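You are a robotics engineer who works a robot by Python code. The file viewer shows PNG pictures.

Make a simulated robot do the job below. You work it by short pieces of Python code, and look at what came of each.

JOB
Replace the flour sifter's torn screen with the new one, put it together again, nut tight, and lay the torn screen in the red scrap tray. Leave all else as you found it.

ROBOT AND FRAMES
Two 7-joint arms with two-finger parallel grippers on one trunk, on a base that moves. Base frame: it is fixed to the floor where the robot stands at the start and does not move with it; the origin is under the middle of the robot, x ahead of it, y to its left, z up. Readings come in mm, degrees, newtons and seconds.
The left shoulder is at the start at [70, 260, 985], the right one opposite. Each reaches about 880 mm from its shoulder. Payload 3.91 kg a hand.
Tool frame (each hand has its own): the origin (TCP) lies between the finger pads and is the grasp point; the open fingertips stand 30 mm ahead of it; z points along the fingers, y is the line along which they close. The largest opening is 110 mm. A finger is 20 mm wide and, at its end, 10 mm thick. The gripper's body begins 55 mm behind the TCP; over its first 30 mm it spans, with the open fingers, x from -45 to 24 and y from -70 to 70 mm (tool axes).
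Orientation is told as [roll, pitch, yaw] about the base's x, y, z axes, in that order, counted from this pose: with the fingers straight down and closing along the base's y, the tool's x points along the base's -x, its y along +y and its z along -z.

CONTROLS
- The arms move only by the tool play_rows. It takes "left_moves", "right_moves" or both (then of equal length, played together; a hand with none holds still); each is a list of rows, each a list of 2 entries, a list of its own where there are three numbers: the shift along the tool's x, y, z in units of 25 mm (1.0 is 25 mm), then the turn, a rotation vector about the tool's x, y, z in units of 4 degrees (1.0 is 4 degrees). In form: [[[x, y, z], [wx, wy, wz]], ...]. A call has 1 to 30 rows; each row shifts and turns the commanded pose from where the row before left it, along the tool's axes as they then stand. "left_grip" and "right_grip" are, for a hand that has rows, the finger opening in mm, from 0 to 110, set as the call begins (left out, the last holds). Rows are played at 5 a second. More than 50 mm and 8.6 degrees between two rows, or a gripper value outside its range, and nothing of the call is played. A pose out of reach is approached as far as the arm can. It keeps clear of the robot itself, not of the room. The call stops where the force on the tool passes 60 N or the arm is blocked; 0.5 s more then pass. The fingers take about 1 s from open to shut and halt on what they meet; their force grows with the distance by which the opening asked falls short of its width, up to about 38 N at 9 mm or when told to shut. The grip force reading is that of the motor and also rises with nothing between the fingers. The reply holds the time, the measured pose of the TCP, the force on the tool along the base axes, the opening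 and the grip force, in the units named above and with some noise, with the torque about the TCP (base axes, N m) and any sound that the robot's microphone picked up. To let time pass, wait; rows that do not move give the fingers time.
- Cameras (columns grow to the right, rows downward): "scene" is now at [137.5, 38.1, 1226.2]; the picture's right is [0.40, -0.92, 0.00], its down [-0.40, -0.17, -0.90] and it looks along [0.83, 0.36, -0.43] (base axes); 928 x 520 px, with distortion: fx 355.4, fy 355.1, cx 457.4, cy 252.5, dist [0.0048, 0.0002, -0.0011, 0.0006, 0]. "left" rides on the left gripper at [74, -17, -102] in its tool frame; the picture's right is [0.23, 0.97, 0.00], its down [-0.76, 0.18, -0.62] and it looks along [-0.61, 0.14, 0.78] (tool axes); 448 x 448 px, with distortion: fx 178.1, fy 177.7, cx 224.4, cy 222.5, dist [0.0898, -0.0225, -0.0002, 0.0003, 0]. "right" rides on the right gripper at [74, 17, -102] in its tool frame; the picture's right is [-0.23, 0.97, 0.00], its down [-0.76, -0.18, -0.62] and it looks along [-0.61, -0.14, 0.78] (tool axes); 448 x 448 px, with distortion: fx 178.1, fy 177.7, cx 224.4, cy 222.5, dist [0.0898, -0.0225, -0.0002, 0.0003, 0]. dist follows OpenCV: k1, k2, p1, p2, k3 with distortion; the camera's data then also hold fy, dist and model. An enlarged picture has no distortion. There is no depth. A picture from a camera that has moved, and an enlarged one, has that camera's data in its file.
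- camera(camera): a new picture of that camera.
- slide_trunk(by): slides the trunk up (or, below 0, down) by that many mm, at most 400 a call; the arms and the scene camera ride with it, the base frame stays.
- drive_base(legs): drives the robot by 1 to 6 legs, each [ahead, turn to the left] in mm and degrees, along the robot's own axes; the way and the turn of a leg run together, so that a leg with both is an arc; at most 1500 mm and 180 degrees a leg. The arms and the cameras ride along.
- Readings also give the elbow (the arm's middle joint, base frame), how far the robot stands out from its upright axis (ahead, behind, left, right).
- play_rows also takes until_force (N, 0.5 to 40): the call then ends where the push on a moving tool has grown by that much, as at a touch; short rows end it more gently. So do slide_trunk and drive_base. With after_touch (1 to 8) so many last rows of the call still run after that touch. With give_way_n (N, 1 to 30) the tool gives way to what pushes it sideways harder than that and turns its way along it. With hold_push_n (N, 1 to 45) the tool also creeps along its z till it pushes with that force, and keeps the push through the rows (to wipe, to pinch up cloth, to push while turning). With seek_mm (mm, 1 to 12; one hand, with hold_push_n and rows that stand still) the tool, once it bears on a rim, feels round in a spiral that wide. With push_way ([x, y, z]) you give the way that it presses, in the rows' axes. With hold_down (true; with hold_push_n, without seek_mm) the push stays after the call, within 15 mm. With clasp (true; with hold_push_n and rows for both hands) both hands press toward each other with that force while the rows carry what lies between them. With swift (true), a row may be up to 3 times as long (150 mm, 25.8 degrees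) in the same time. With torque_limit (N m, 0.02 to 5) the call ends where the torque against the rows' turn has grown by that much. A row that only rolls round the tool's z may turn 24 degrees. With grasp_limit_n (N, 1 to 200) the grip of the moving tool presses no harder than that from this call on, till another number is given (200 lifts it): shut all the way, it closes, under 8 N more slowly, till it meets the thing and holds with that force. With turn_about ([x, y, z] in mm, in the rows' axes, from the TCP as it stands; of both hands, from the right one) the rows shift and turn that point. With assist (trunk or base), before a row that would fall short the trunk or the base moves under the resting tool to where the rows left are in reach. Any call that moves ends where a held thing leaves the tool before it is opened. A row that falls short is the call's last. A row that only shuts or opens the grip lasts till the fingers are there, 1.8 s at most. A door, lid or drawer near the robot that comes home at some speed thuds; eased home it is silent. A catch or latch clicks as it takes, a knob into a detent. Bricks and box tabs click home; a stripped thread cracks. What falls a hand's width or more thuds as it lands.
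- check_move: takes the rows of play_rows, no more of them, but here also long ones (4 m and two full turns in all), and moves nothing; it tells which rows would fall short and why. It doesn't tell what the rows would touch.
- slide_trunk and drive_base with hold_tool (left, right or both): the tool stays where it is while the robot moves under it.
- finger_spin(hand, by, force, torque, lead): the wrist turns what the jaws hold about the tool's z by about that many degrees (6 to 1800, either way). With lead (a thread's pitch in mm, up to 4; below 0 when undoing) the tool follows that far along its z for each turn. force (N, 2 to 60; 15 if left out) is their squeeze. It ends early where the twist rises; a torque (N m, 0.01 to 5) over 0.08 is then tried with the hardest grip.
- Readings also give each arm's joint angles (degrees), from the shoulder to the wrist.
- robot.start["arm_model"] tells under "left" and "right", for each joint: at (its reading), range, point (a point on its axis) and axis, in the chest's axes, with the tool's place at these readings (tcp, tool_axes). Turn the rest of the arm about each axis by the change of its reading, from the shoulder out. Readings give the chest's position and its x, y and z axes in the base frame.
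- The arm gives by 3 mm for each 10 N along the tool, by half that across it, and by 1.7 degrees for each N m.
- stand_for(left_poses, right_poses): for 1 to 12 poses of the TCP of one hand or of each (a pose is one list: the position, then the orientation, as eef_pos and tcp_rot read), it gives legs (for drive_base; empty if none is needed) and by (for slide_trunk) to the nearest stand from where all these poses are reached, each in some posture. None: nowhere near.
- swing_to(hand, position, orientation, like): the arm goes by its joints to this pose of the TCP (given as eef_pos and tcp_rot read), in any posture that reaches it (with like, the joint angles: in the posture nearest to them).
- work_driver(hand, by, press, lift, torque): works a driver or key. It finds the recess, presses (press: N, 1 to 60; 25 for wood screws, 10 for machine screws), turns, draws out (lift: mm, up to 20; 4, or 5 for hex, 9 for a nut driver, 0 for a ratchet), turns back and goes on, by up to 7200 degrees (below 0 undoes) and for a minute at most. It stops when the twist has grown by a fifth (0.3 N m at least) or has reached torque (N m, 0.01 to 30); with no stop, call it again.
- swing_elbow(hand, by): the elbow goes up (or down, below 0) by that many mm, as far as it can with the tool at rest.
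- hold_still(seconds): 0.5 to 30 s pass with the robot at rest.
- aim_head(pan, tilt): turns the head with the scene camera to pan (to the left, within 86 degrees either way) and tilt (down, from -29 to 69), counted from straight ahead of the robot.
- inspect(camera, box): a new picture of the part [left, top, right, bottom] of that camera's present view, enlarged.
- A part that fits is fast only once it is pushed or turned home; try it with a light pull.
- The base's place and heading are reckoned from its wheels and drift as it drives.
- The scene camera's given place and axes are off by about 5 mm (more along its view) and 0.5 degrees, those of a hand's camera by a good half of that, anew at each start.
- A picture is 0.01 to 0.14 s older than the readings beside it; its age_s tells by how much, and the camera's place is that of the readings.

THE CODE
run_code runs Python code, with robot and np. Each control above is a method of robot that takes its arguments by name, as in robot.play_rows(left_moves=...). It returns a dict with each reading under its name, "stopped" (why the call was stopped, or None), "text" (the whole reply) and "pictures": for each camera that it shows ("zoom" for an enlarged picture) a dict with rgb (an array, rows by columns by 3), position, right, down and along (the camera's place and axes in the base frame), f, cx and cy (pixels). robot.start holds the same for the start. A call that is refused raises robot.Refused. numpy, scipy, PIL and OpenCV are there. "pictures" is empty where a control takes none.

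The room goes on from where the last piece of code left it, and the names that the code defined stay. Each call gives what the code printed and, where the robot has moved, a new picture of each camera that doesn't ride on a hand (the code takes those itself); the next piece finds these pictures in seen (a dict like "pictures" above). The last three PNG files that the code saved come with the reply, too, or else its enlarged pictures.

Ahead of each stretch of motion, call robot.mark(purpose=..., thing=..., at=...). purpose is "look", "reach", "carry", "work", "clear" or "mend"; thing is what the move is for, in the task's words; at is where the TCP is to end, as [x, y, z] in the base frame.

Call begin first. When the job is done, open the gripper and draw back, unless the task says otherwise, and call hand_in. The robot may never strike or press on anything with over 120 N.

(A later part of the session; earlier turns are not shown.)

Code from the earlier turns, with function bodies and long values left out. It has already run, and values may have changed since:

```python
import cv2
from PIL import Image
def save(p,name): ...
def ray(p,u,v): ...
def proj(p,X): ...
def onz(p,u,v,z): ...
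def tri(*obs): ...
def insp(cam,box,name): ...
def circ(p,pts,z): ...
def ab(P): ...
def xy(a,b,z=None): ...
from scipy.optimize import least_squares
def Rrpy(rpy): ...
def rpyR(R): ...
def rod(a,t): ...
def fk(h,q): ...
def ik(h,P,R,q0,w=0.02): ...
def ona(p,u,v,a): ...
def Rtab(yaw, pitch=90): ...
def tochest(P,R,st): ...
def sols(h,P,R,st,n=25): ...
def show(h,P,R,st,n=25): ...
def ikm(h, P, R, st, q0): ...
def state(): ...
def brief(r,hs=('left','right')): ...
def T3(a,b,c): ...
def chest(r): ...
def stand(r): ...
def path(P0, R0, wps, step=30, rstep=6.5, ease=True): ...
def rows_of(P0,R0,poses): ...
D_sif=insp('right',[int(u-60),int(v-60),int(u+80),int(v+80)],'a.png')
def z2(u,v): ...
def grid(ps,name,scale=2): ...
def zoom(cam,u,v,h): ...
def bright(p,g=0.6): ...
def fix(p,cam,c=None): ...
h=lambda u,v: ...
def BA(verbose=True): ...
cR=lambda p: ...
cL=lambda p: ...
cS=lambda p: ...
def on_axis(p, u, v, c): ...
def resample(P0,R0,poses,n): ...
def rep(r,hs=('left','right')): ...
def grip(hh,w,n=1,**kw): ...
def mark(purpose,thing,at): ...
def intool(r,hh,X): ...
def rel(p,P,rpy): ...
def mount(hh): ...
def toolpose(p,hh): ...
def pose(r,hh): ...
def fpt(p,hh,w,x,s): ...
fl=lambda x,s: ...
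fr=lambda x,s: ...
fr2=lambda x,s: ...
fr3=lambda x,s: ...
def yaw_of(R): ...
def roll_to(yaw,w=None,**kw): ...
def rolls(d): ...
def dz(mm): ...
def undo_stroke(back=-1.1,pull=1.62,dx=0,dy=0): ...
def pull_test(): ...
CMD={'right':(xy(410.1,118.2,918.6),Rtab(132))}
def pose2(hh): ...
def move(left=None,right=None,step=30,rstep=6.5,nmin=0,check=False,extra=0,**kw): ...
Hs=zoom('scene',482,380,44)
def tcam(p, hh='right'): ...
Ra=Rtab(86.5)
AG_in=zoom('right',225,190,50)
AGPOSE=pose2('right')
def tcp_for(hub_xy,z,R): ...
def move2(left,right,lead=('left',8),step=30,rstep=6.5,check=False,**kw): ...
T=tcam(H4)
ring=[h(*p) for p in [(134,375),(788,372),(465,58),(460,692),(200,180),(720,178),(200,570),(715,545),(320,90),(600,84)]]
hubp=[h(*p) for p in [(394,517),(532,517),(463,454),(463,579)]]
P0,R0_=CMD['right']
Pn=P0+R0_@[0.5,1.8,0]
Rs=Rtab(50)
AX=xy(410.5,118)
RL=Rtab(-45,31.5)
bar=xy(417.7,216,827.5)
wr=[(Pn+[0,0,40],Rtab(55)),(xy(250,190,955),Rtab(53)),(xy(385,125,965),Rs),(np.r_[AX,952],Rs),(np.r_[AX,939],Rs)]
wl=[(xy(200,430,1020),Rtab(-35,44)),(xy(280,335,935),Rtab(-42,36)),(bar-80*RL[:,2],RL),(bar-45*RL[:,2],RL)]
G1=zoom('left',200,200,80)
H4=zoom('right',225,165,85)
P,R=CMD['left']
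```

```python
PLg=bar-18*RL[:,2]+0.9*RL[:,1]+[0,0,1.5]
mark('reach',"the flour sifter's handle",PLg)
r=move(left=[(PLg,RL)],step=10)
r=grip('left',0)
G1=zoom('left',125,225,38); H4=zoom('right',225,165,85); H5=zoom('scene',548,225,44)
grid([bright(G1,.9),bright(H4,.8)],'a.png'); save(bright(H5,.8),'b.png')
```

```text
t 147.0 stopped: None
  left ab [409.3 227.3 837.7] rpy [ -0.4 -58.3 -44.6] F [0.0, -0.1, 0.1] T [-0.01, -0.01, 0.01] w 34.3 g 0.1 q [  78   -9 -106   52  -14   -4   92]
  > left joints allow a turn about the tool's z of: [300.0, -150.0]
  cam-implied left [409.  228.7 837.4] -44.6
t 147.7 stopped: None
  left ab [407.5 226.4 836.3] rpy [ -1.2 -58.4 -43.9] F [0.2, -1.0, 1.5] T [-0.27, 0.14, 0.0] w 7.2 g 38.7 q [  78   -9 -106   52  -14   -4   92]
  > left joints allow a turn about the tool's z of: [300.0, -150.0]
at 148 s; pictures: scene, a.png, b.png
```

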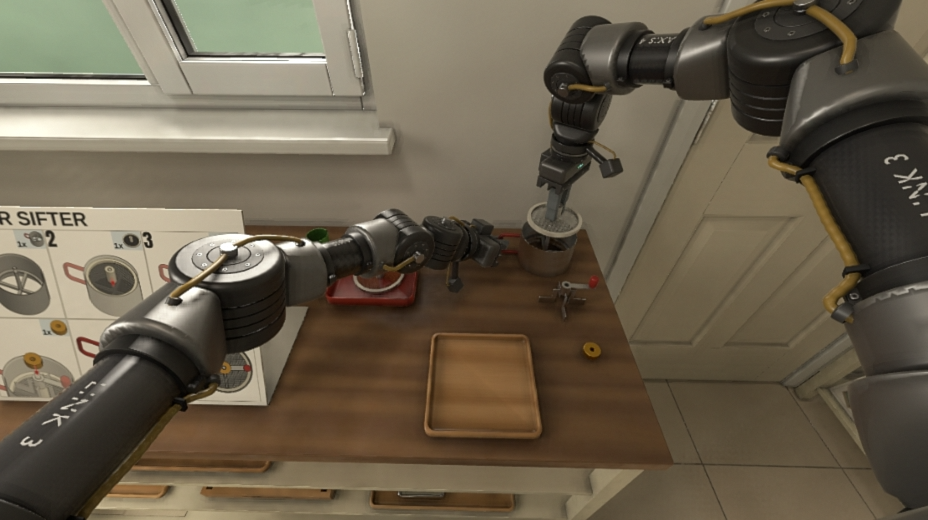

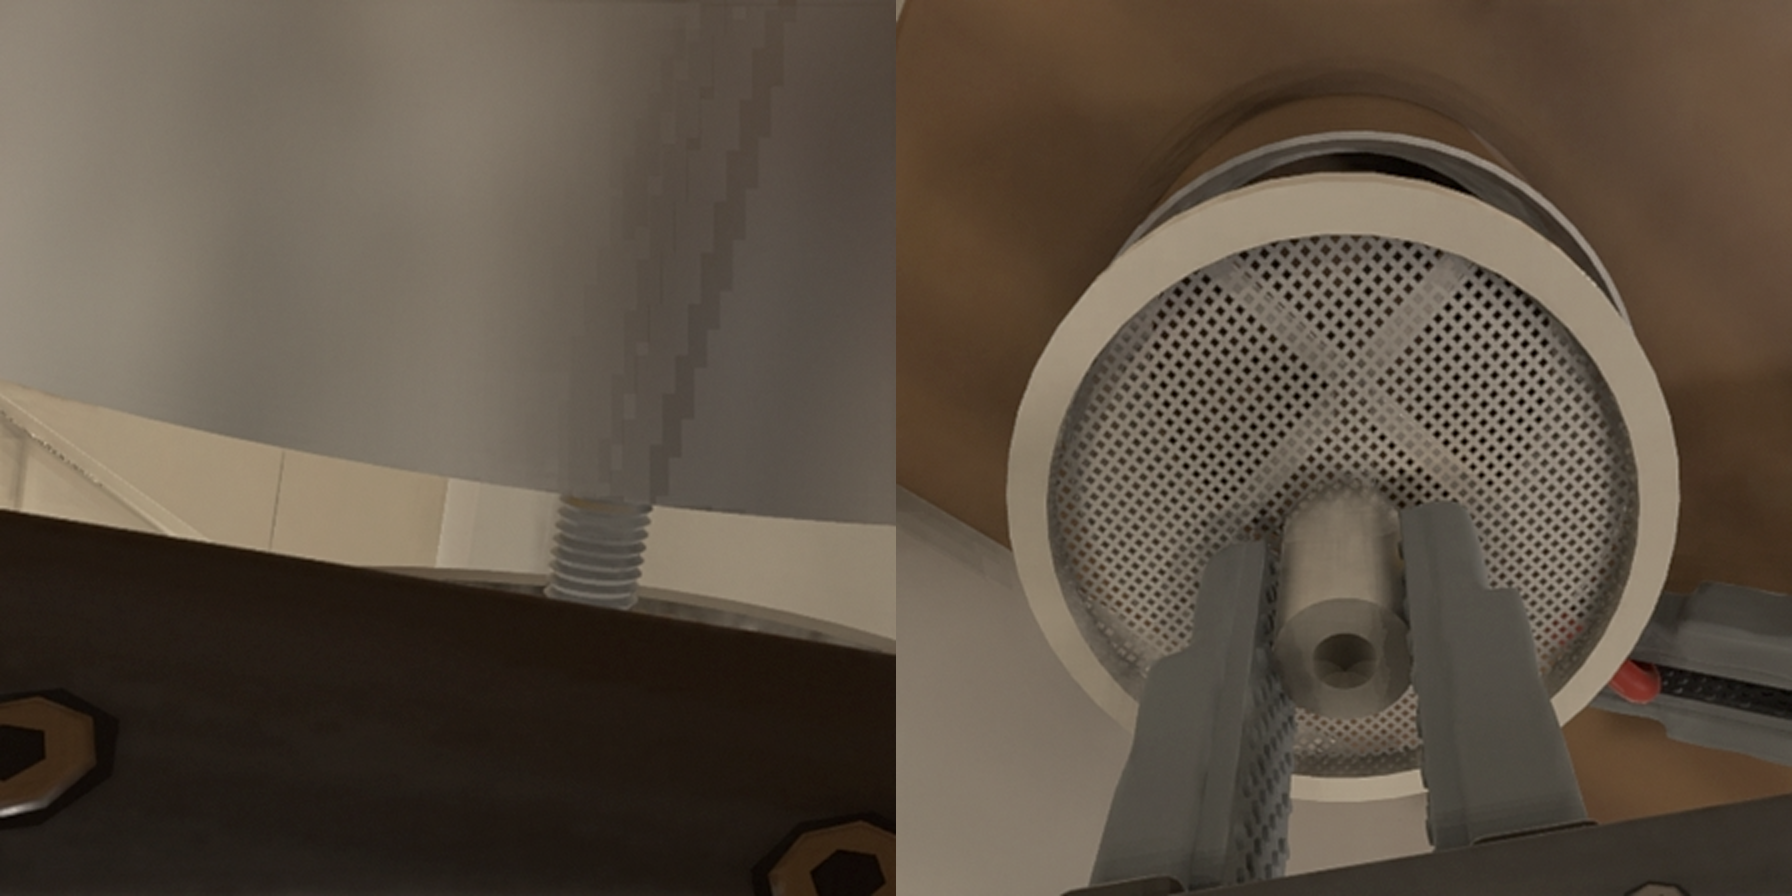

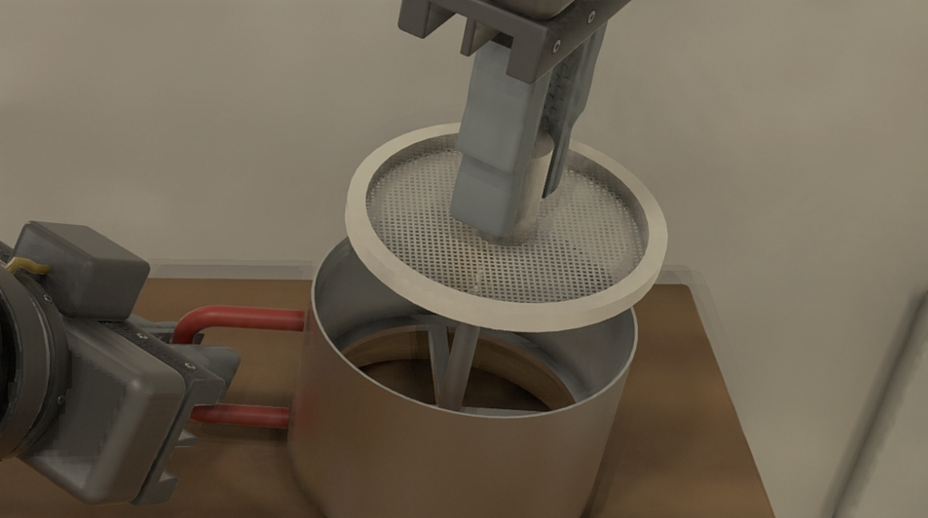

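```python
from scipy.ndimage import map_coordinates, gaussian_filter
def edgefit(p,c,z,R,angs,pol,win=2.5,fixR=False,show=None,ch=None):
    # fits a horizontal circle to edges; pol=+1: brighter outside, -1: darker outside
    g=gaussian_filter(p['rgb'].astype(float).mean(2) if ch is None else p['rgb'].astype(float)@np.array(ch),0.7); c=np.array(c,float)[:2]
    for it in range(3):
        pts=[]; rs=np.arange(-win,win+1e-6,0.1)
        for a in np.radians(angs):
            d=np.array([np.cos(a),np.sin(a)]); X=np.c_[c+np.outer(R+rs,d),np.full(len(rs),z)]; uv=proj(p,X)
            if uv.min()<1 or uv[:,0].max()>g.shape[1]-2 or uv[:,1].max()>g.shape[0]-2: continue
            v=map_coordinates(g,[uv[:,1],uv[:,0]],order=3); dv=pol*np.gradient(v); k=np.argmax(dv[2:-2])+2
            pts.append(X[k,:2])
        pts=np.array(pts)
        f=(lambda x:np.linalg.norm(pts-x[:2],axis=1)-(R if fixR else x[2]))
        s=least_squares(f,np.r_[c,R],loss='soft_l1',f_scale=0.15); c=s.x[:2]; R=R if fixR else s.x[2]; win=max(1.0,win*0.7)
    if show is not None:
        for u,v in proj(p,np.c_[pts,np.full(len(pts),z)]): cv2.circle(show,(int(u*show.shape[1]/g.shape[1]+.5),int(v*show.shape[1]/g.shape[1]+.5)),2,(0,255,0),-1)
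    return c.round(2),round(float(R),2),round(float(np.median(np.abs(s.fun))),2),len(pts)
np.set_printoptions(precision=2,suppress=True)
TD=tcam(D_sif); imD=cv2.resize(D_sif['rgb'],None,fx=2,fy=2)
n0=onz(TD,*z2(1327,385),975.5-888.9); print('nut',n0)
for d in (112,114,116): print('rim',d,edgefit(TD,n0,d,56.8,np.arange(20,340,5),-1,show=imD if d==114 else None))
T=tcam(H4); im=cv2.resize(H4['rgb'],None,fx=2,fy=2)
print('hub',[ (d,onz(T,*z2(1344,660),d)[:2]) for d in (3,5,7)])
for d in (33,35,37): print('ring',d,edgefit(T,[1,0],d,53,np.r_[np.arange(-135,-50,4),np.arange(50,135,4)],-1,show=im if d==35 else None))
for d in (76,78,80): print('cup',d,edgefit(T,[0,0],d,56.7,np.arange(-48,52,3),-1,fixR=True,show=im if d==78 else None))
print('spider',onz(T,*z2(1353,385),127))
Image.fromarray(np.hstack([imD,im])).save('a.png')
```

```text
nut [-9.75  3.44 86.6 ]
rim 112 (array([-9.34,  3.48]), 56.32, 0.04, 61)
rim 114 (array([-10.1 ,   3.36]), 56.85, 0.04, 61)
rim 116 (array([-10.86,   3.24]), 57.36, 0.03, 61)
hub [(3, array([3.04, 0.15])), (5, array([ 1.74, -0.15])), (7, array([ 0.43, -0.44]))]
ring 33 (array([ 2.77, -0.08]), 52.34, 0.06, 44)
ring 35 (array([ 1.73, -0.32]), 53.1, 0.05, 44)
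ring 37 (array([ 0.71, -0.56]), 53.86, 0.05, 44)
cup 76 (array([-1.43,  1.31]), 56.7, 0.09, 34)
cup 78 (array([-1.6 ,  1.31]), 56.7, 0.02, 34)
cup 80 (array([-1.74,  1.25]), 56.7, 0.05, 34)
spider [ -1.77   1.8  127.  ]
at 148 s; pictures: a.png
```

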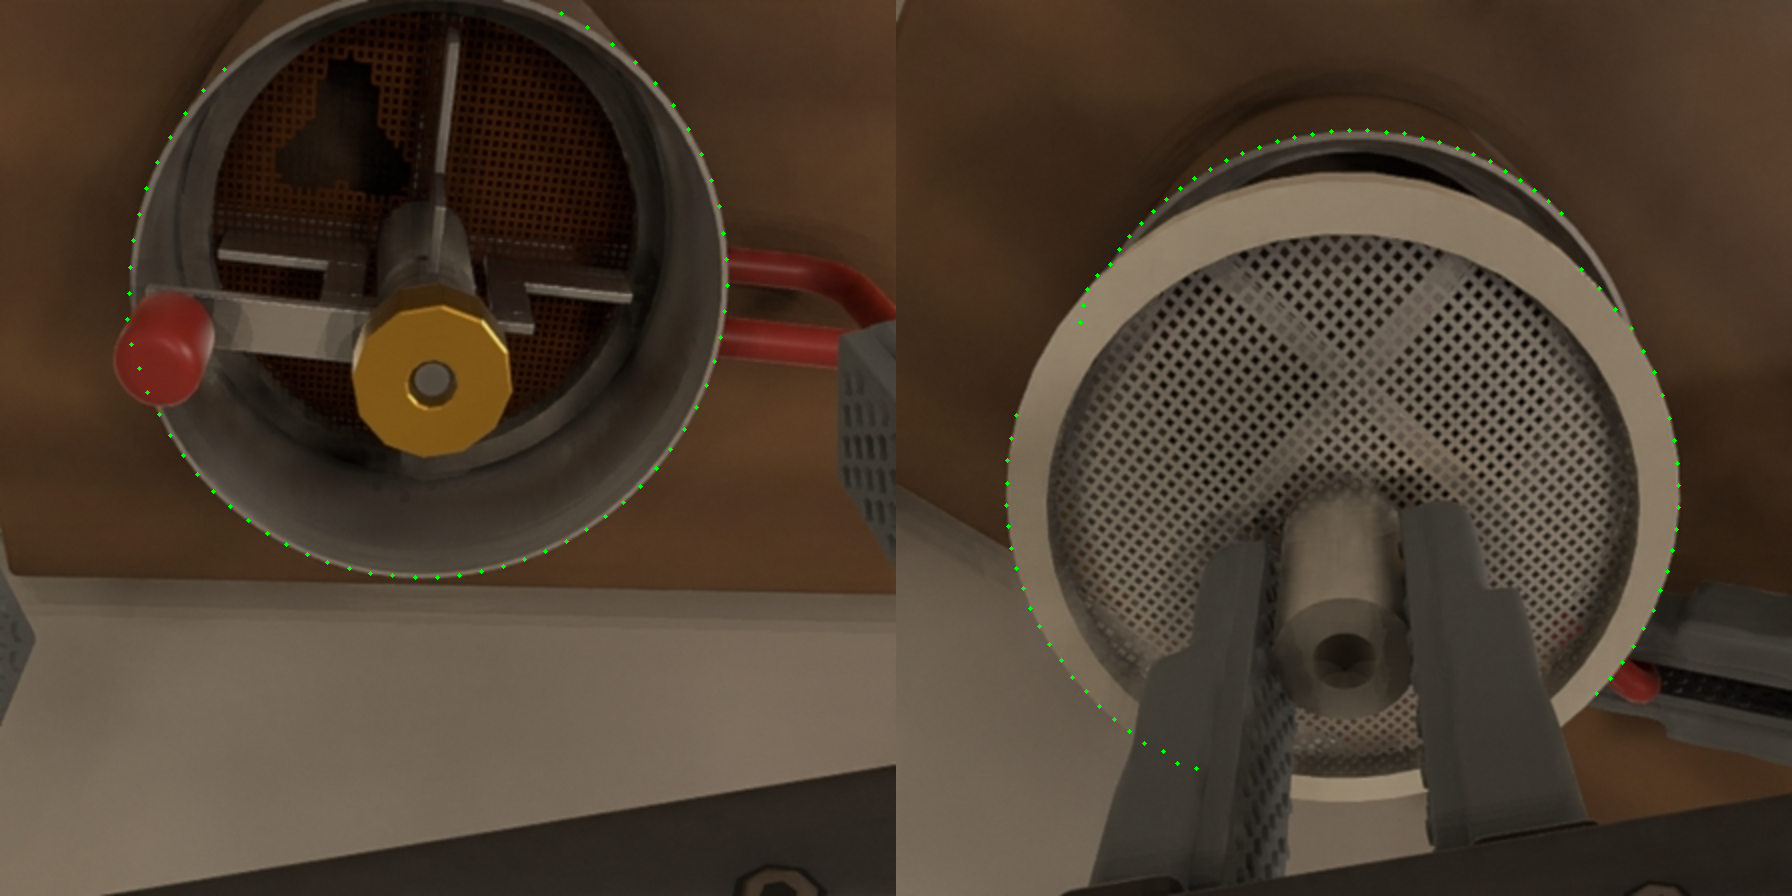

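```python
s=cS(H5); im=H5['rgb'].copy(); zT=pose2('right')[0][2]; print(zT)
c1=edgefit(s,xy(410,119),862.4,56.6,np.r_[np.arange(90,260,4)],-1,fixR=True,show=im,win=3); c2=edgefit(s,xy(410,116),zT-35,53,np.r_[np.arange(-80,-20,4),np.arange(30,100,4)],-1,fixR=True,show=im,win=4)
P0,R0_=CMD['right']; print(c1,c2,R0_.T@np.r_[c1[0]-c2[0],0])
Image.fromarray(im).save('b.png')
Pi=P0+R0_@[-3.3,1.6,0]; Pi[2]=933
mark('carry','the new screen',np.r_[Pi[:2],856])
r=move(right=[(Pi,Rs)],step=4)
H4=zoom('right',225,165,85); T=tcam(H4); zT=pose2('right')[0][2]
print('ring',edgefit(T,[1.7,-.3],35,53.1,np.r_[np.arange(-125,-50,4),np.arange(50,125,4)],-1,fixR=True))
im=cv2.resize(H4['rgb'],None,fx=2,fy=2)
print('cup',edgefit(T,[1.7,-.3],zT-862,56.65,np.arange(-30,52,3),-1,fixR=True,show=im))
Image.fromarray(im).save('a.png')
```

```text
940.2823314411864
(array([932.19, 343.95]), 56.6, 0.15, 43) (array([930.89, 340.63]), 53.0, 0.08, 33) [-3.54  0.39  0.  ]
t 148.7 stopped: None
  right ab [412.3  120.33 932.7 ] rpy [ 0.2 -0.3 50.1] F [-0.1, -0.9, 0.0] T [-0.04, 0.0, 0.01] w 19.0 g 30.0 q [ 111   21 -130   64  -69   32   94]
  > right joints allow a turn about the tool's z of: [80.0, -270.0]
  cam-implied right [411.82 121.76 932.96] 50.0
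ring (array([ 1.82, -0.3 ]), 53.1, 0.05, 38)
cup (array([ 2.34, -0.48]), 56.65, 0.02, 28)
at 149 s; pictures: scene, b.png, a.png
```

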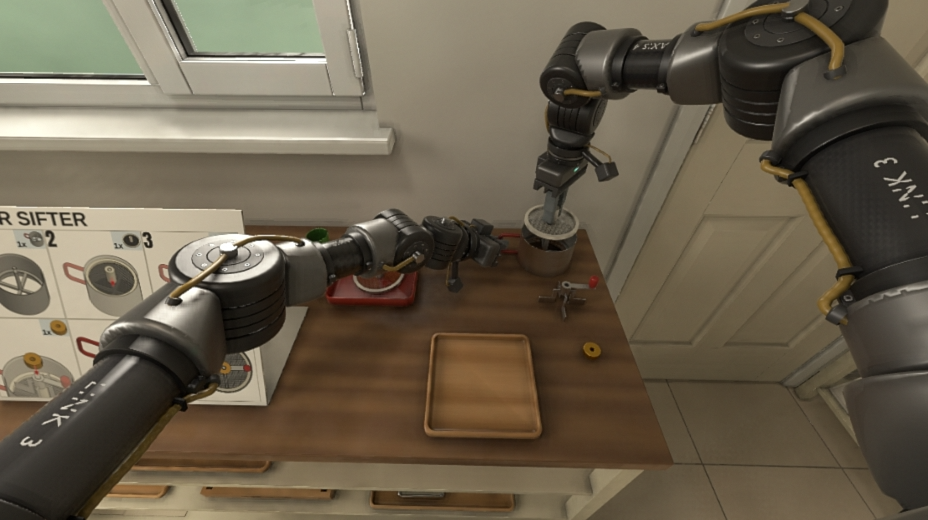

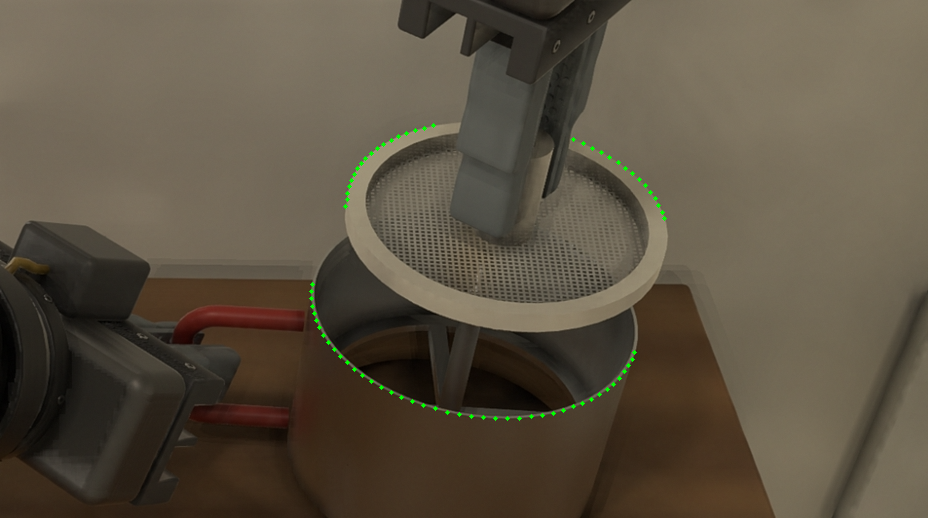

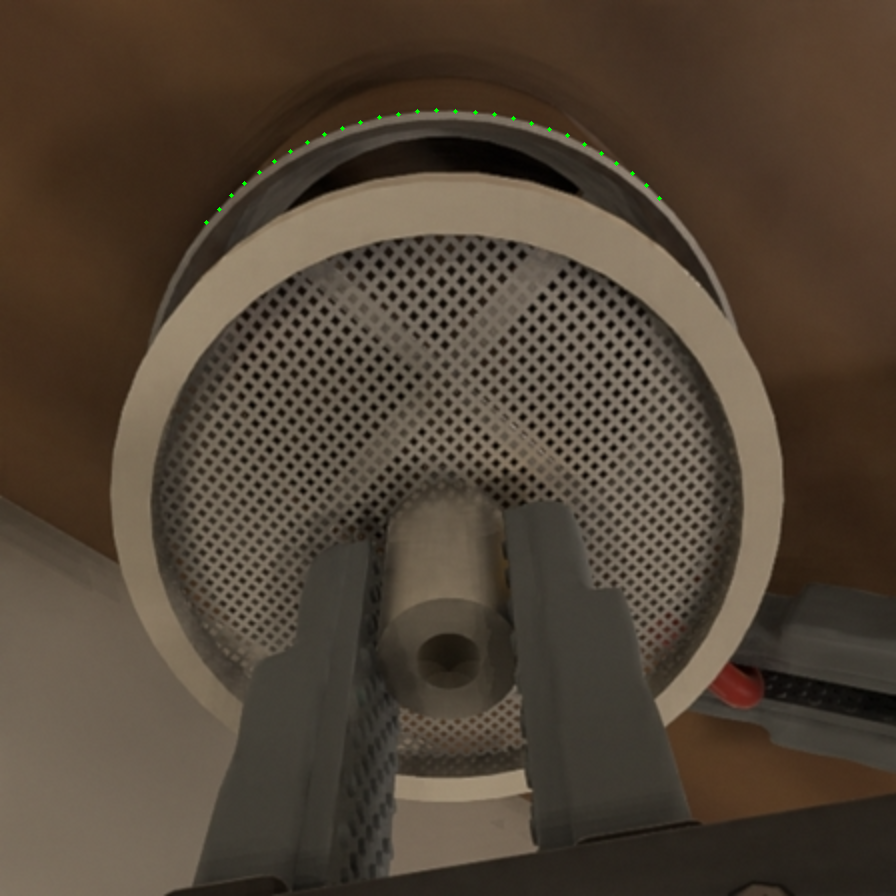

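```python
Pi2=Pi+Rs@[0.4,-0.15,0]
mark('carry','the new screen',np.r_[Pi2[:2],856])
r=move(right=[(np.r_[Pi2[:2],927],Rs),(np.r_[Pi2[:2],848],Rs)],step=4.5,until_force=6)
H4=zoom('right',225,185,85); H5=zoom('scene',548,225,44)
grid([bright(H4,.8)],'a.png'); save(bright(H5,.8),'b.png'); rep(r,['left'])
```

```text
t 153.1 stopped: stopped in row 20 (right hand): the force on the tool changed by as much as was asked; the commanded pose now lies on the row's line, as far along as the tool got
  right ab [412.23 120.96 855.8 ] rpy [ 0.1 -0.3 50.1] F [0.6, 0.5, -0.6] T [-0.04, 0.0, 0.01] w 19.0 g 29.3 q [ 102   23 -126   63  -66   24   95]
  > right joints allow a turn about the tool's z of: [90.0, -280.0]
  > stopped in row 20 (right hand): the force on the tool changed by as much as was asked; the commanded pose now lies on the row's line, as far along as the tool got
  cam-implied right [411.98 122.42 855.12] 50.1
t 153.1 stopped: stopped in row 20 (right hand): the force on the tool changed by as much as was asked; the commanded pose now lies on the row's line, as far along as the tool got
  left ab [409.17 227.56 836.1 ] rpy [ -2.2 -58.1 -42.9] F [0.2, -0.3, 0.3] T [-0.07, 0.2, 0.0] w 7.1 g 37.4 q [  79   -9 -107   52  -13   -3   94]
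  > right joints allow a turn about the tool's z of: [90.0, -280.0]
  > stopped in row 20 (right hand): the force on the tool changed by as much as was asked; the commanded pose now lies on the row's line, as far along as the tool got
at 153 s; pictures: scene, a.png, b.png
```

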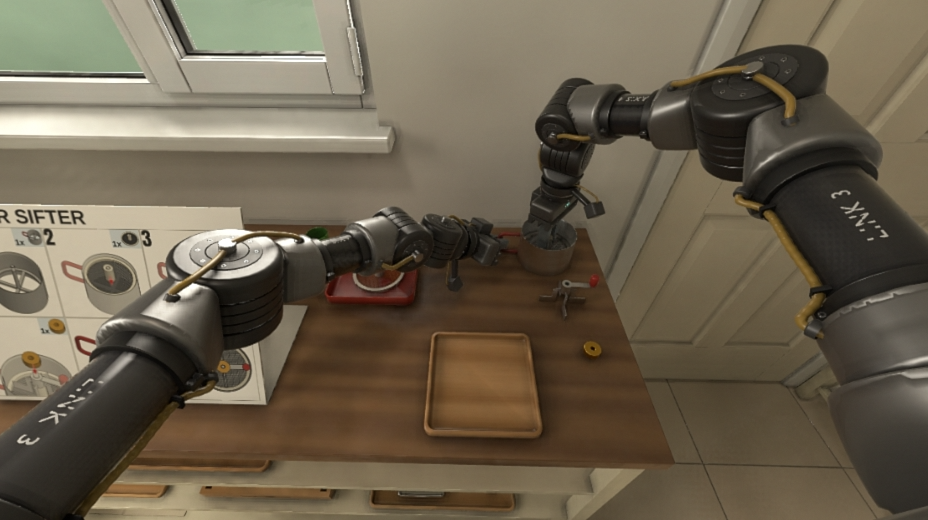

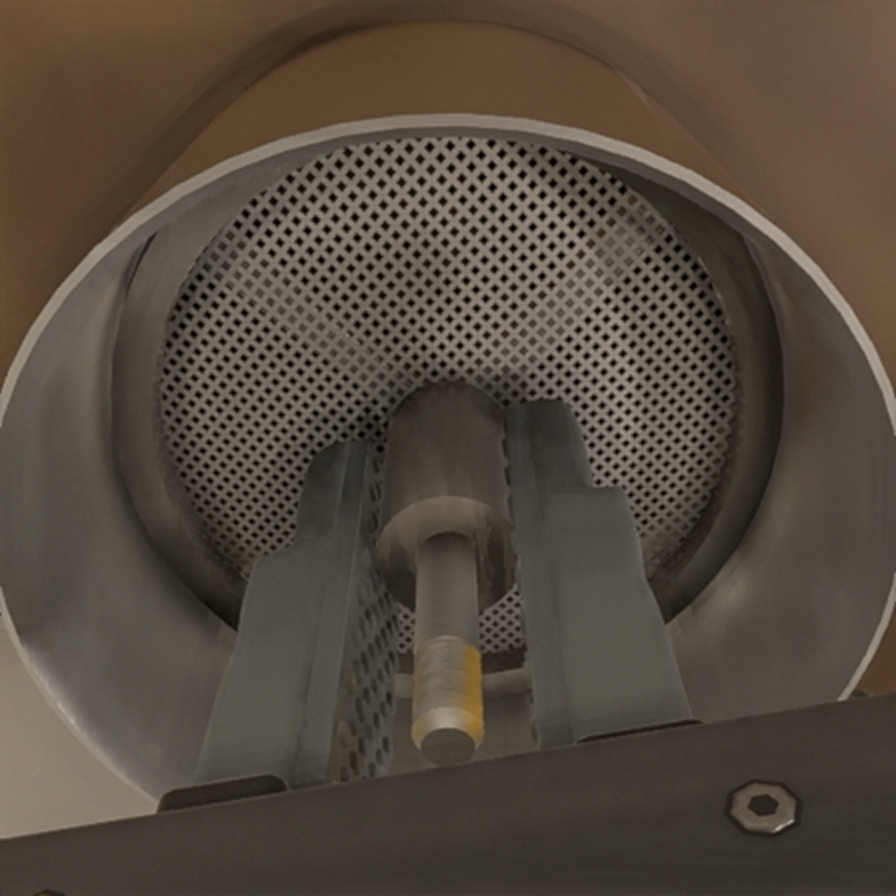

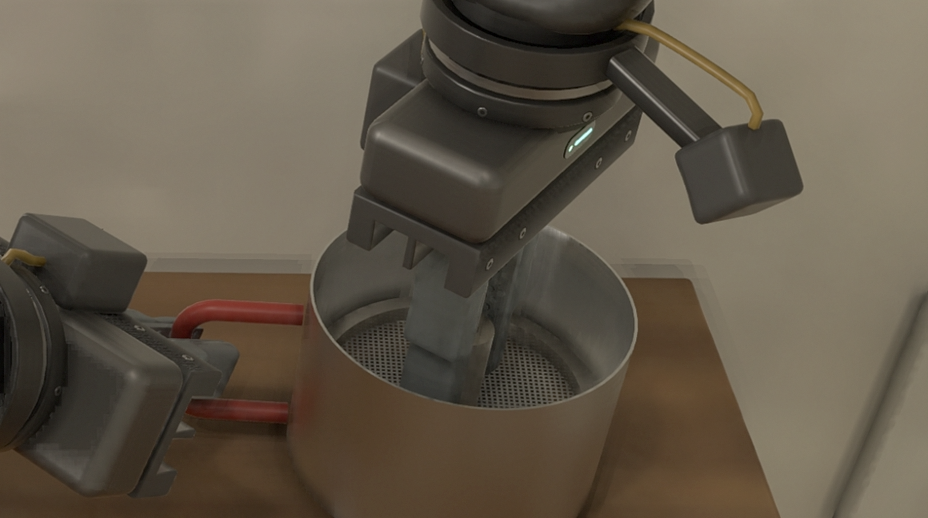

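```python
Pc,Rc_=pose2('right')
mark('clear','the new screen',np.r_[Pc[:2],930])
r=grip('right',32)
Pa=AGPOSE[0].copy(); print(ab(Pa))
w=[(np.r_[Pc[:2],915],Rs),(xy(385,116,945),Rtab(58)),(xy(305,102,930),Rtab(80)),(np.r_[Pa[:2],895],Ra),(Pa,Ra)]
move(right=w,step=22,check=True)
mark('reach','the agitator',Pa)
r=move(right=w,step=22)
H4=zoom('right',225,190,50); H5=zoom('scene',555,265,55)
grid([bright(H4),bright(AG_in)],'a.png'); save(bright(H5,.8),'b.png')
print('new hub top',on_axis(cS(H5),*proj(cS(H5),xy(411,120,851))[0],xy(411,120)),proj(cS(H5),xy(411,120,851)))
```

```text
t 153.9 stopped: None
  right ab [412.43 120.92 855.5 ] rpy [ 0.1 -0.3 50.1] F [0.5, -0.5, 0.1] T [0.06, 0.03, 0.0] w 32.1 g 0.0 q [ 102   23 -126   63  -66   24   95]
  > right joints allow a turn about the tool's z of: [90.0, -280.0]
[285.22  99.37 865.93]
13 rows: every row is in reach
t 157.0 stopped: None
  right ab [283.13  97.32 867.  ] rpy [ 0.1  0.  86.2] F [0.2, -0.1, 0.4] T [0.02, -0.03, 0.0] w 32.1 g 0.0 q [ 111   38 -124  104  -65   11   81]
  > right joints allow a turn about the tool's z of: [90.0, -250.0]
  cam-implied right [284.06  99.21 868.13] 86.3
new hub top (np.float64(851.0), 0.0) [[431.7  124.13]]
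at 157 s; pictures: scene, a.png, b.png
```

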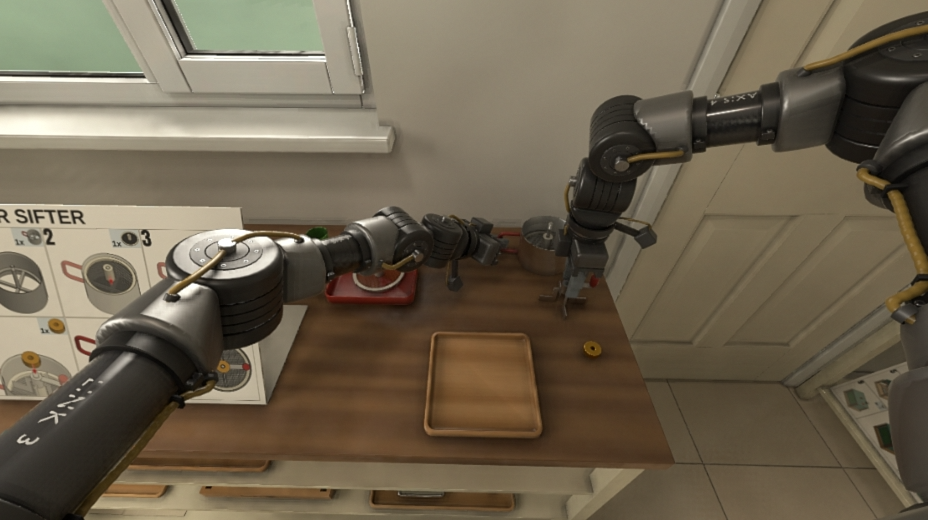

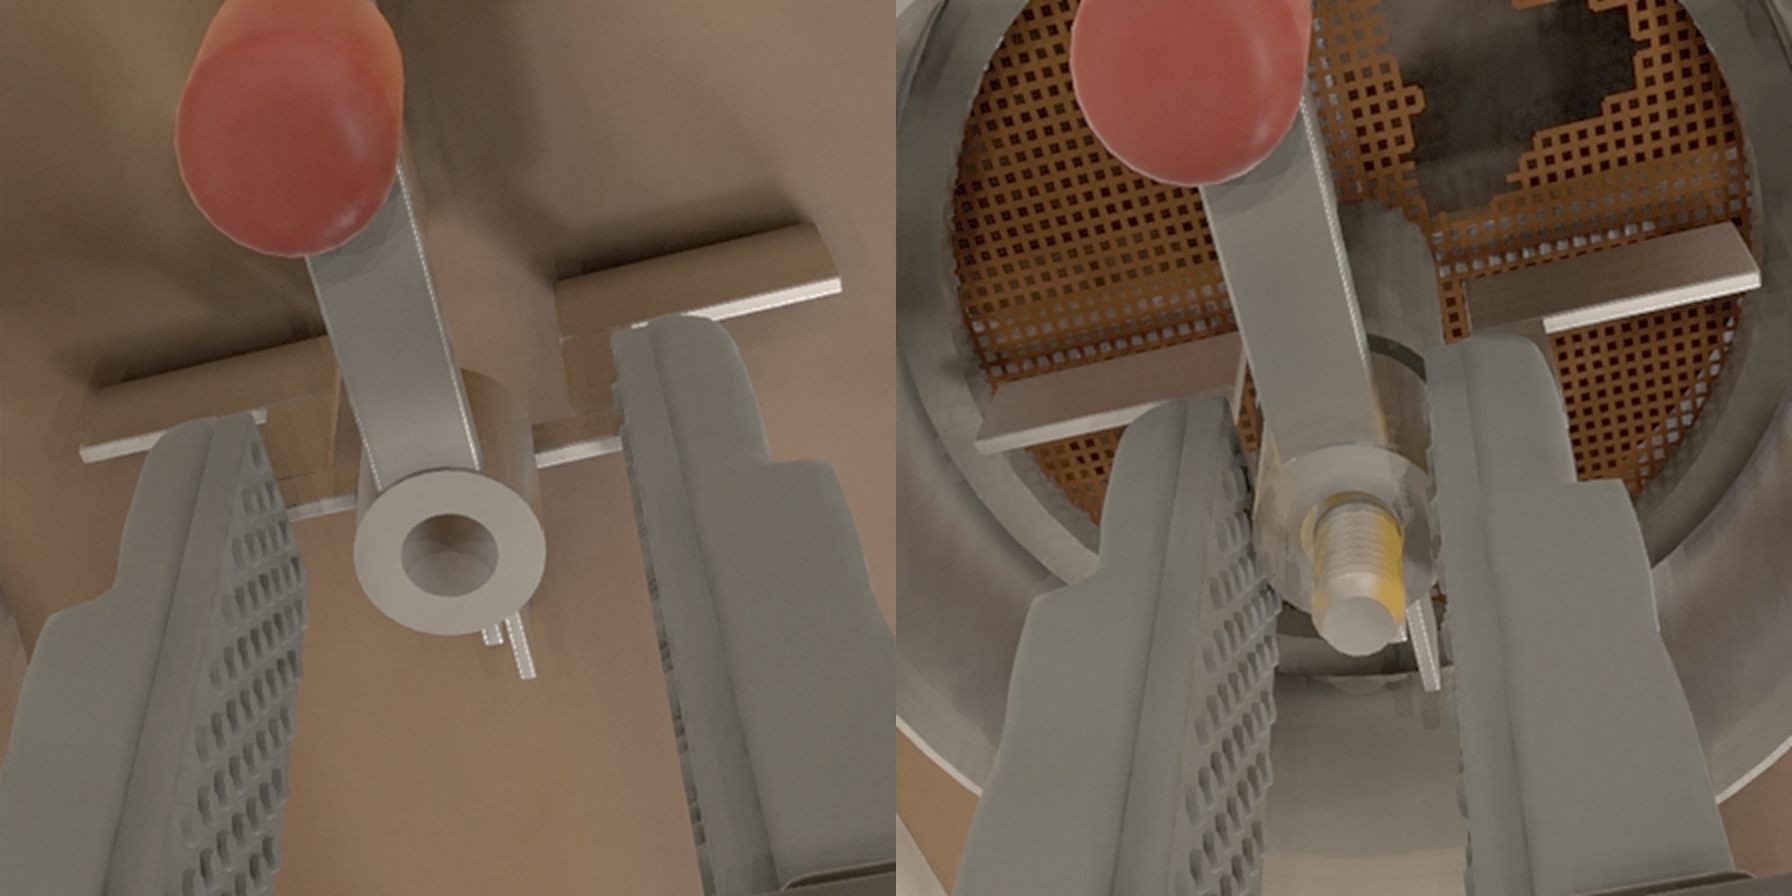

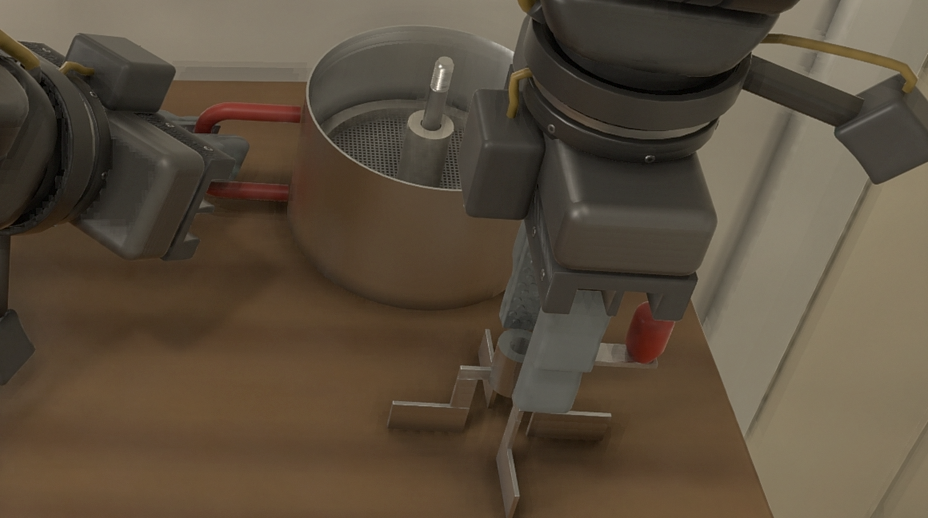

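```python
T=tcam(H4)
for d in (19,21,23): print(d,edgefit(T,onz(T,*h(449.5,554),d),d,9,np.arange(0,360,10),-1,win=1.2))
print('blade',onz(T,*h(82,455),19+45),onz(T,*h(841,285),19+45))
Tn=tcam(AG_in); print('before',onz(Tn,*h(457,535),18.5))
```

```text
19 (array([-2.84, -1.03]), 8.68, 0.01, 36)
21 (array([-4.06, -1.31]), 8.82, 0.01, 36)
23 (array([-5.29, -1.59]), 8.97, 0.01, 36)
blade [ -7.09 -46.1   64.  ] [-6.46 42.5  64.  ]
before [-0.6   0.23 18.5 ]
at 157 s; pictures: none, as the robot has not moved
```

```python
P0,R0_=CMD['right']; Pa2=P0+R0_@[-4,-1.3,1.5]
mark('reach','the agitator',Pa2)
r=move(right=[(Pa2,Ra)],step=10,right_grip=25)
r=grip('right',0,grasp_limit_n=32)
AG2=zoom('right',225,190,50)
AX=xy(410.9,120.2)
w=[(Pa2+[0,0,45],Ra),(xy(305,103,960),Ra),(xy(365,113,985),Ra),(np.r_[AX,972],Ra),(np.r_[AX,936],Ra)]
move(right=w,step=25,check=True)
mark('carry','the agitator',np.r_[AX,892])
r=move(right=w,step=25)
H4=zoom('right',225,190,50); H5=zoom('scene',548,225,44); H6=zoom('right',225,165,85); G1=zoom('left',125,225,38)
grid([bright(AG2),bright(H4)],'a.png'); save(bright(H5,.8),'b.png'); grid([bright(G1),bright(H6)],'c.png')
```

```text
t 157.8 stopped: None
  right ab [285.78 102.88 865.5 ] rpy [ 0.1  0.  86.8] F [-0.3, -0.5, -0.2] T [-0.04, -0.01, 0.02] w 24.9 g 0.1 q [ 110   37 -124  104  -65   11   81]
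  > right joints allow a turn about the tool's z of: [90.0, -260.0]
  cam-implied right [285.33 104.   866.8 ] 86.8
t 158.6 stopped: None
  right ab [286.07 102.82 865.2 ] rpy [ 0.1 -0.1 86.3] F [-1.0, 0.0, 0.2] T [0.03, -0.04, 0.02] w 17.0 g 31.6 q [ 110   37 -124  104  -65   11   81]
  > right joints allow a turn about the tool's z of: [90.0, -260.0]
11 rows: every row is in reach
t 161.3 stopped: None
  right ab [410.65 119.36 937.9 ] rpy [ 0.1 -0.2 86.3] F [0.1, -0.7, -0.6] T [0.0, -0.01, 0.0] w 17.0 g 31.5 q [ 112   22 -130   64  -70   32   58]
  > right joints allow a turn about the tool's z of: [120.0, -240.0]
  cam-implied right [410.89 119.22 938.48] 86.2
at 161 s; pictures: scene, a.png, b.png, c.png
```

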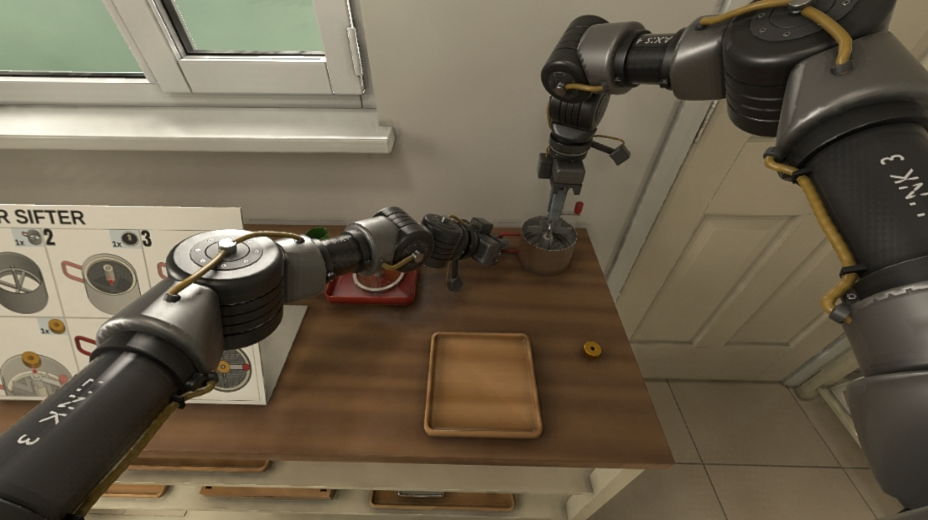

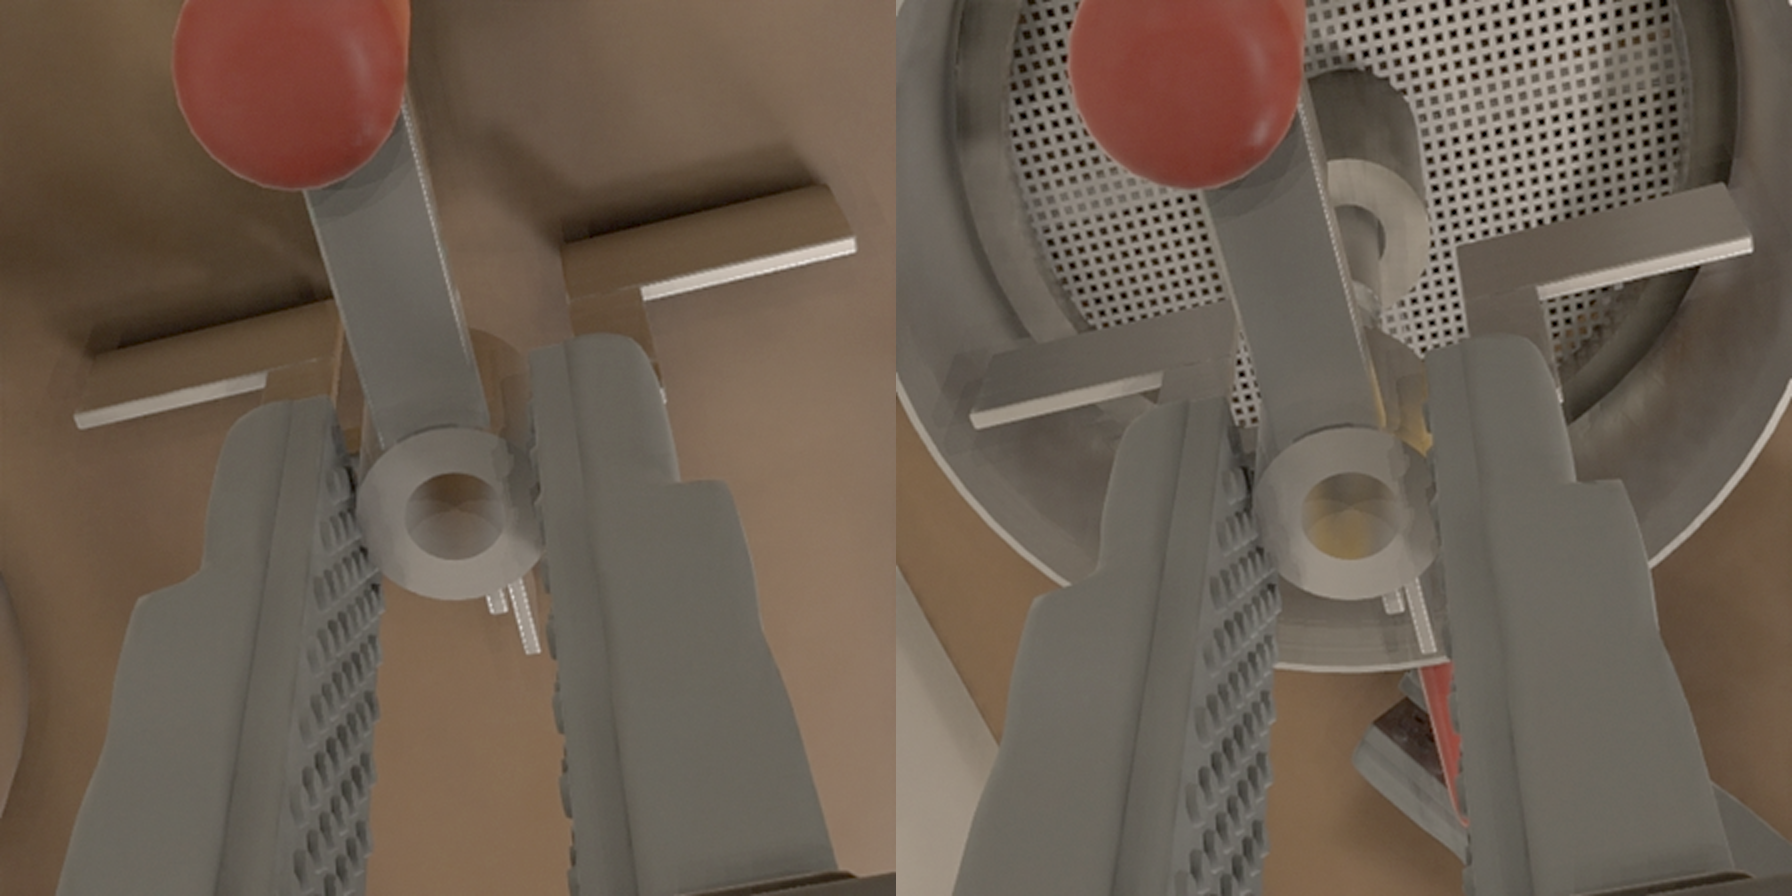

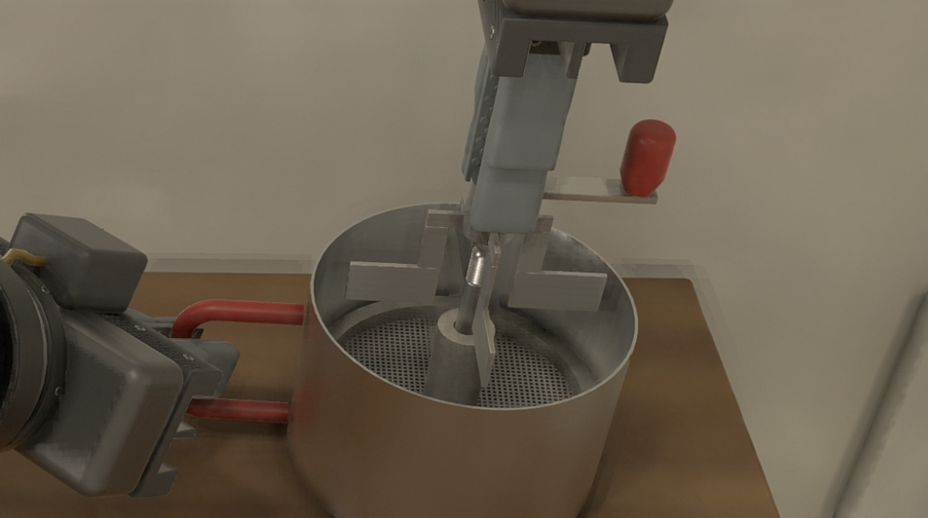

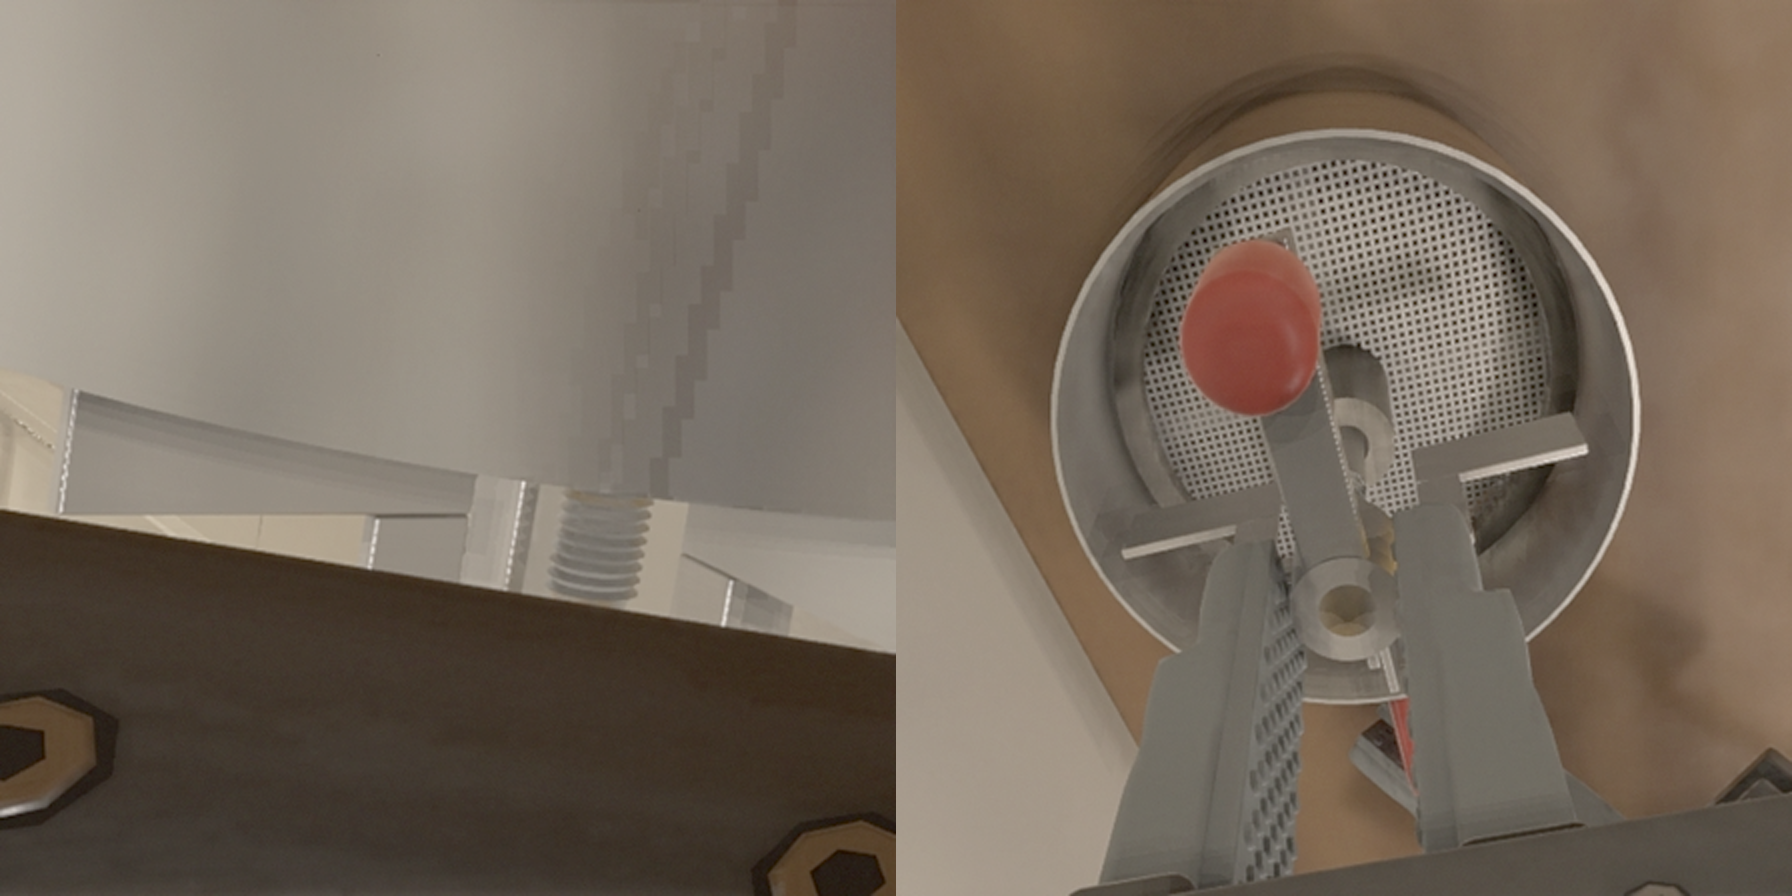

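```python
T6=tcam(H6); T=tcam(H4)
for d in (74,76,78): print('cup',d,edgefit(T6,[0,0],d,56.65,np.r_[np.arange(-125,135,4)],-1))
for d in (17,19,21): print('hub',d,onz(T,*z2(1351,517),d), edgefit(T,onz(T,*z2(1351,517),d),d,4.5,np.arange(-70,100,10),1,win=.8))
print('screen hub',onz(T,*z2(1350,236),938.2-851))
for d in (57,59,61): print('blade',onz(T,*z2(972,420),d),onz(T,*z2(1753,243),d))
print('blade before',onz(tcam(AG_in),*h(80,446),59),onz(tcam(AG_in),*h(864,277),59))
s=cS(H5); print('scene: post tip',ab(ona(s,480,252,410.9)),'blade ends',ab(ona(s,351,262,413.6)),ab(ona(s,606,275,408.2)),ab(ona(s,428,211,412.2)),ab(ona(s,552,216,409.6)))
```

```text
cup 74 (array([-0.06, -0.18]), 56.27, 0.03, 65)
cup 76 (array([-0.89, -0.36]), 56.9, 0.03, 65)
cup 78 (array([-1.7 , -0.54]), 57.53, 0.02, 65)
hub 17 [ 2.12  0.66 17.  ] (array([2.48, 0.56]), 4.18, 0.02, 17)
hub 19 [ 0.95  0.4  19.  ] (array([1.34, 0.29]), 4.25, 0.02, 17)
hub 21 [-0.22  0.15 21.  ] (array([0.14, 0.04]), 4.35, 0.02, 17)
screen hub [-0.26  0.56 87.2 ]
blade [  0.51 -42.57  57.  ] [ 1.05 43.36 57.  ]
blade [ -0.39 -43.3   59.  ] [ 0.16 43.7  59.  ]
blade [ -1.29 -44.02  61.  ] [-0.74 44.04 61.  ]
blade before [ -3.58 -44.06  59.  ] [-3.76 44.15 59.  ]
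scene: post tip [410.9  121.23 884.92] blade ends [413.6  164.03 878.  ] [408.2   77.29 877.31] [412.2  141.29 901.44] [409.6  100.18 901.61]
at 161 s; pictures: none, as the robot has not moved
```

```python
P0,R0_=CMD['right']; Pi=P0+R0_@[-1.0,-0.4,0]
mark('carry','the agitator',np.r_[Pi[:2],892])
r=move(right=[(np.r_[Pi[:2],932],Ra),(np.r_[Pi[:2],883],Ra)],step=4,until_force=5)
H4=zoom('right',225,190,50); H5=zoom('scene',548,225,44)
grid([bright(H4),bright(AG_in)],'a.png'); save(bright(H5,.8),'b.png'); rep(r,['left'])
```

```text
t 162.9 stopped: stopped in row 5 (right hand): the force on the tool changed by as much as was asked; the commanded pose now lies on the row's line, as far along as the tool got
  right ab [411.12 119.15 927.3 ] rpy [ 0.1  0.  86.3] F [0.2, -1.5, 0.4] T [-0.09, -0.03, -0.03] w 17.0 g 31.3 q [ 110   21 -130   64  -70   31   58]
  > right joints allow a turn about the tool's z of: [120.0, -240.0]
  > stopped in row 5 (right hand): the force on the tool changed by as much as was asked; the commanded pose now lies on the row's line, as far along as the tool got
  cam-implied right [410.64 120.89 925.84] 86.2
t 162.9 stopped: stopped in row 5 (right hand): the force on the tool changed by as much as was asked; the commanded pose now lies on the row's line, as far along as the tool got
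  left ab [409.21 227.75 836.  ] rpy [ -2.7 -58.3 -42.6] F [-0.6, 1.3, 1.0] T [-0.04, 0.0, -0.02] w 7.1 g 37.9 q [  79   -9 -107   52  -13   -3   94]
  > right joints allow a turn about the tool's z of: [120.0, -240.0]
  > stopped in row 5 (right hand): the force on the tool changed by as much as was asked; the commanded pose now lies on the row's line, as far along as the tool got
at 163 s; pictures: scene, a.png, b.png
```

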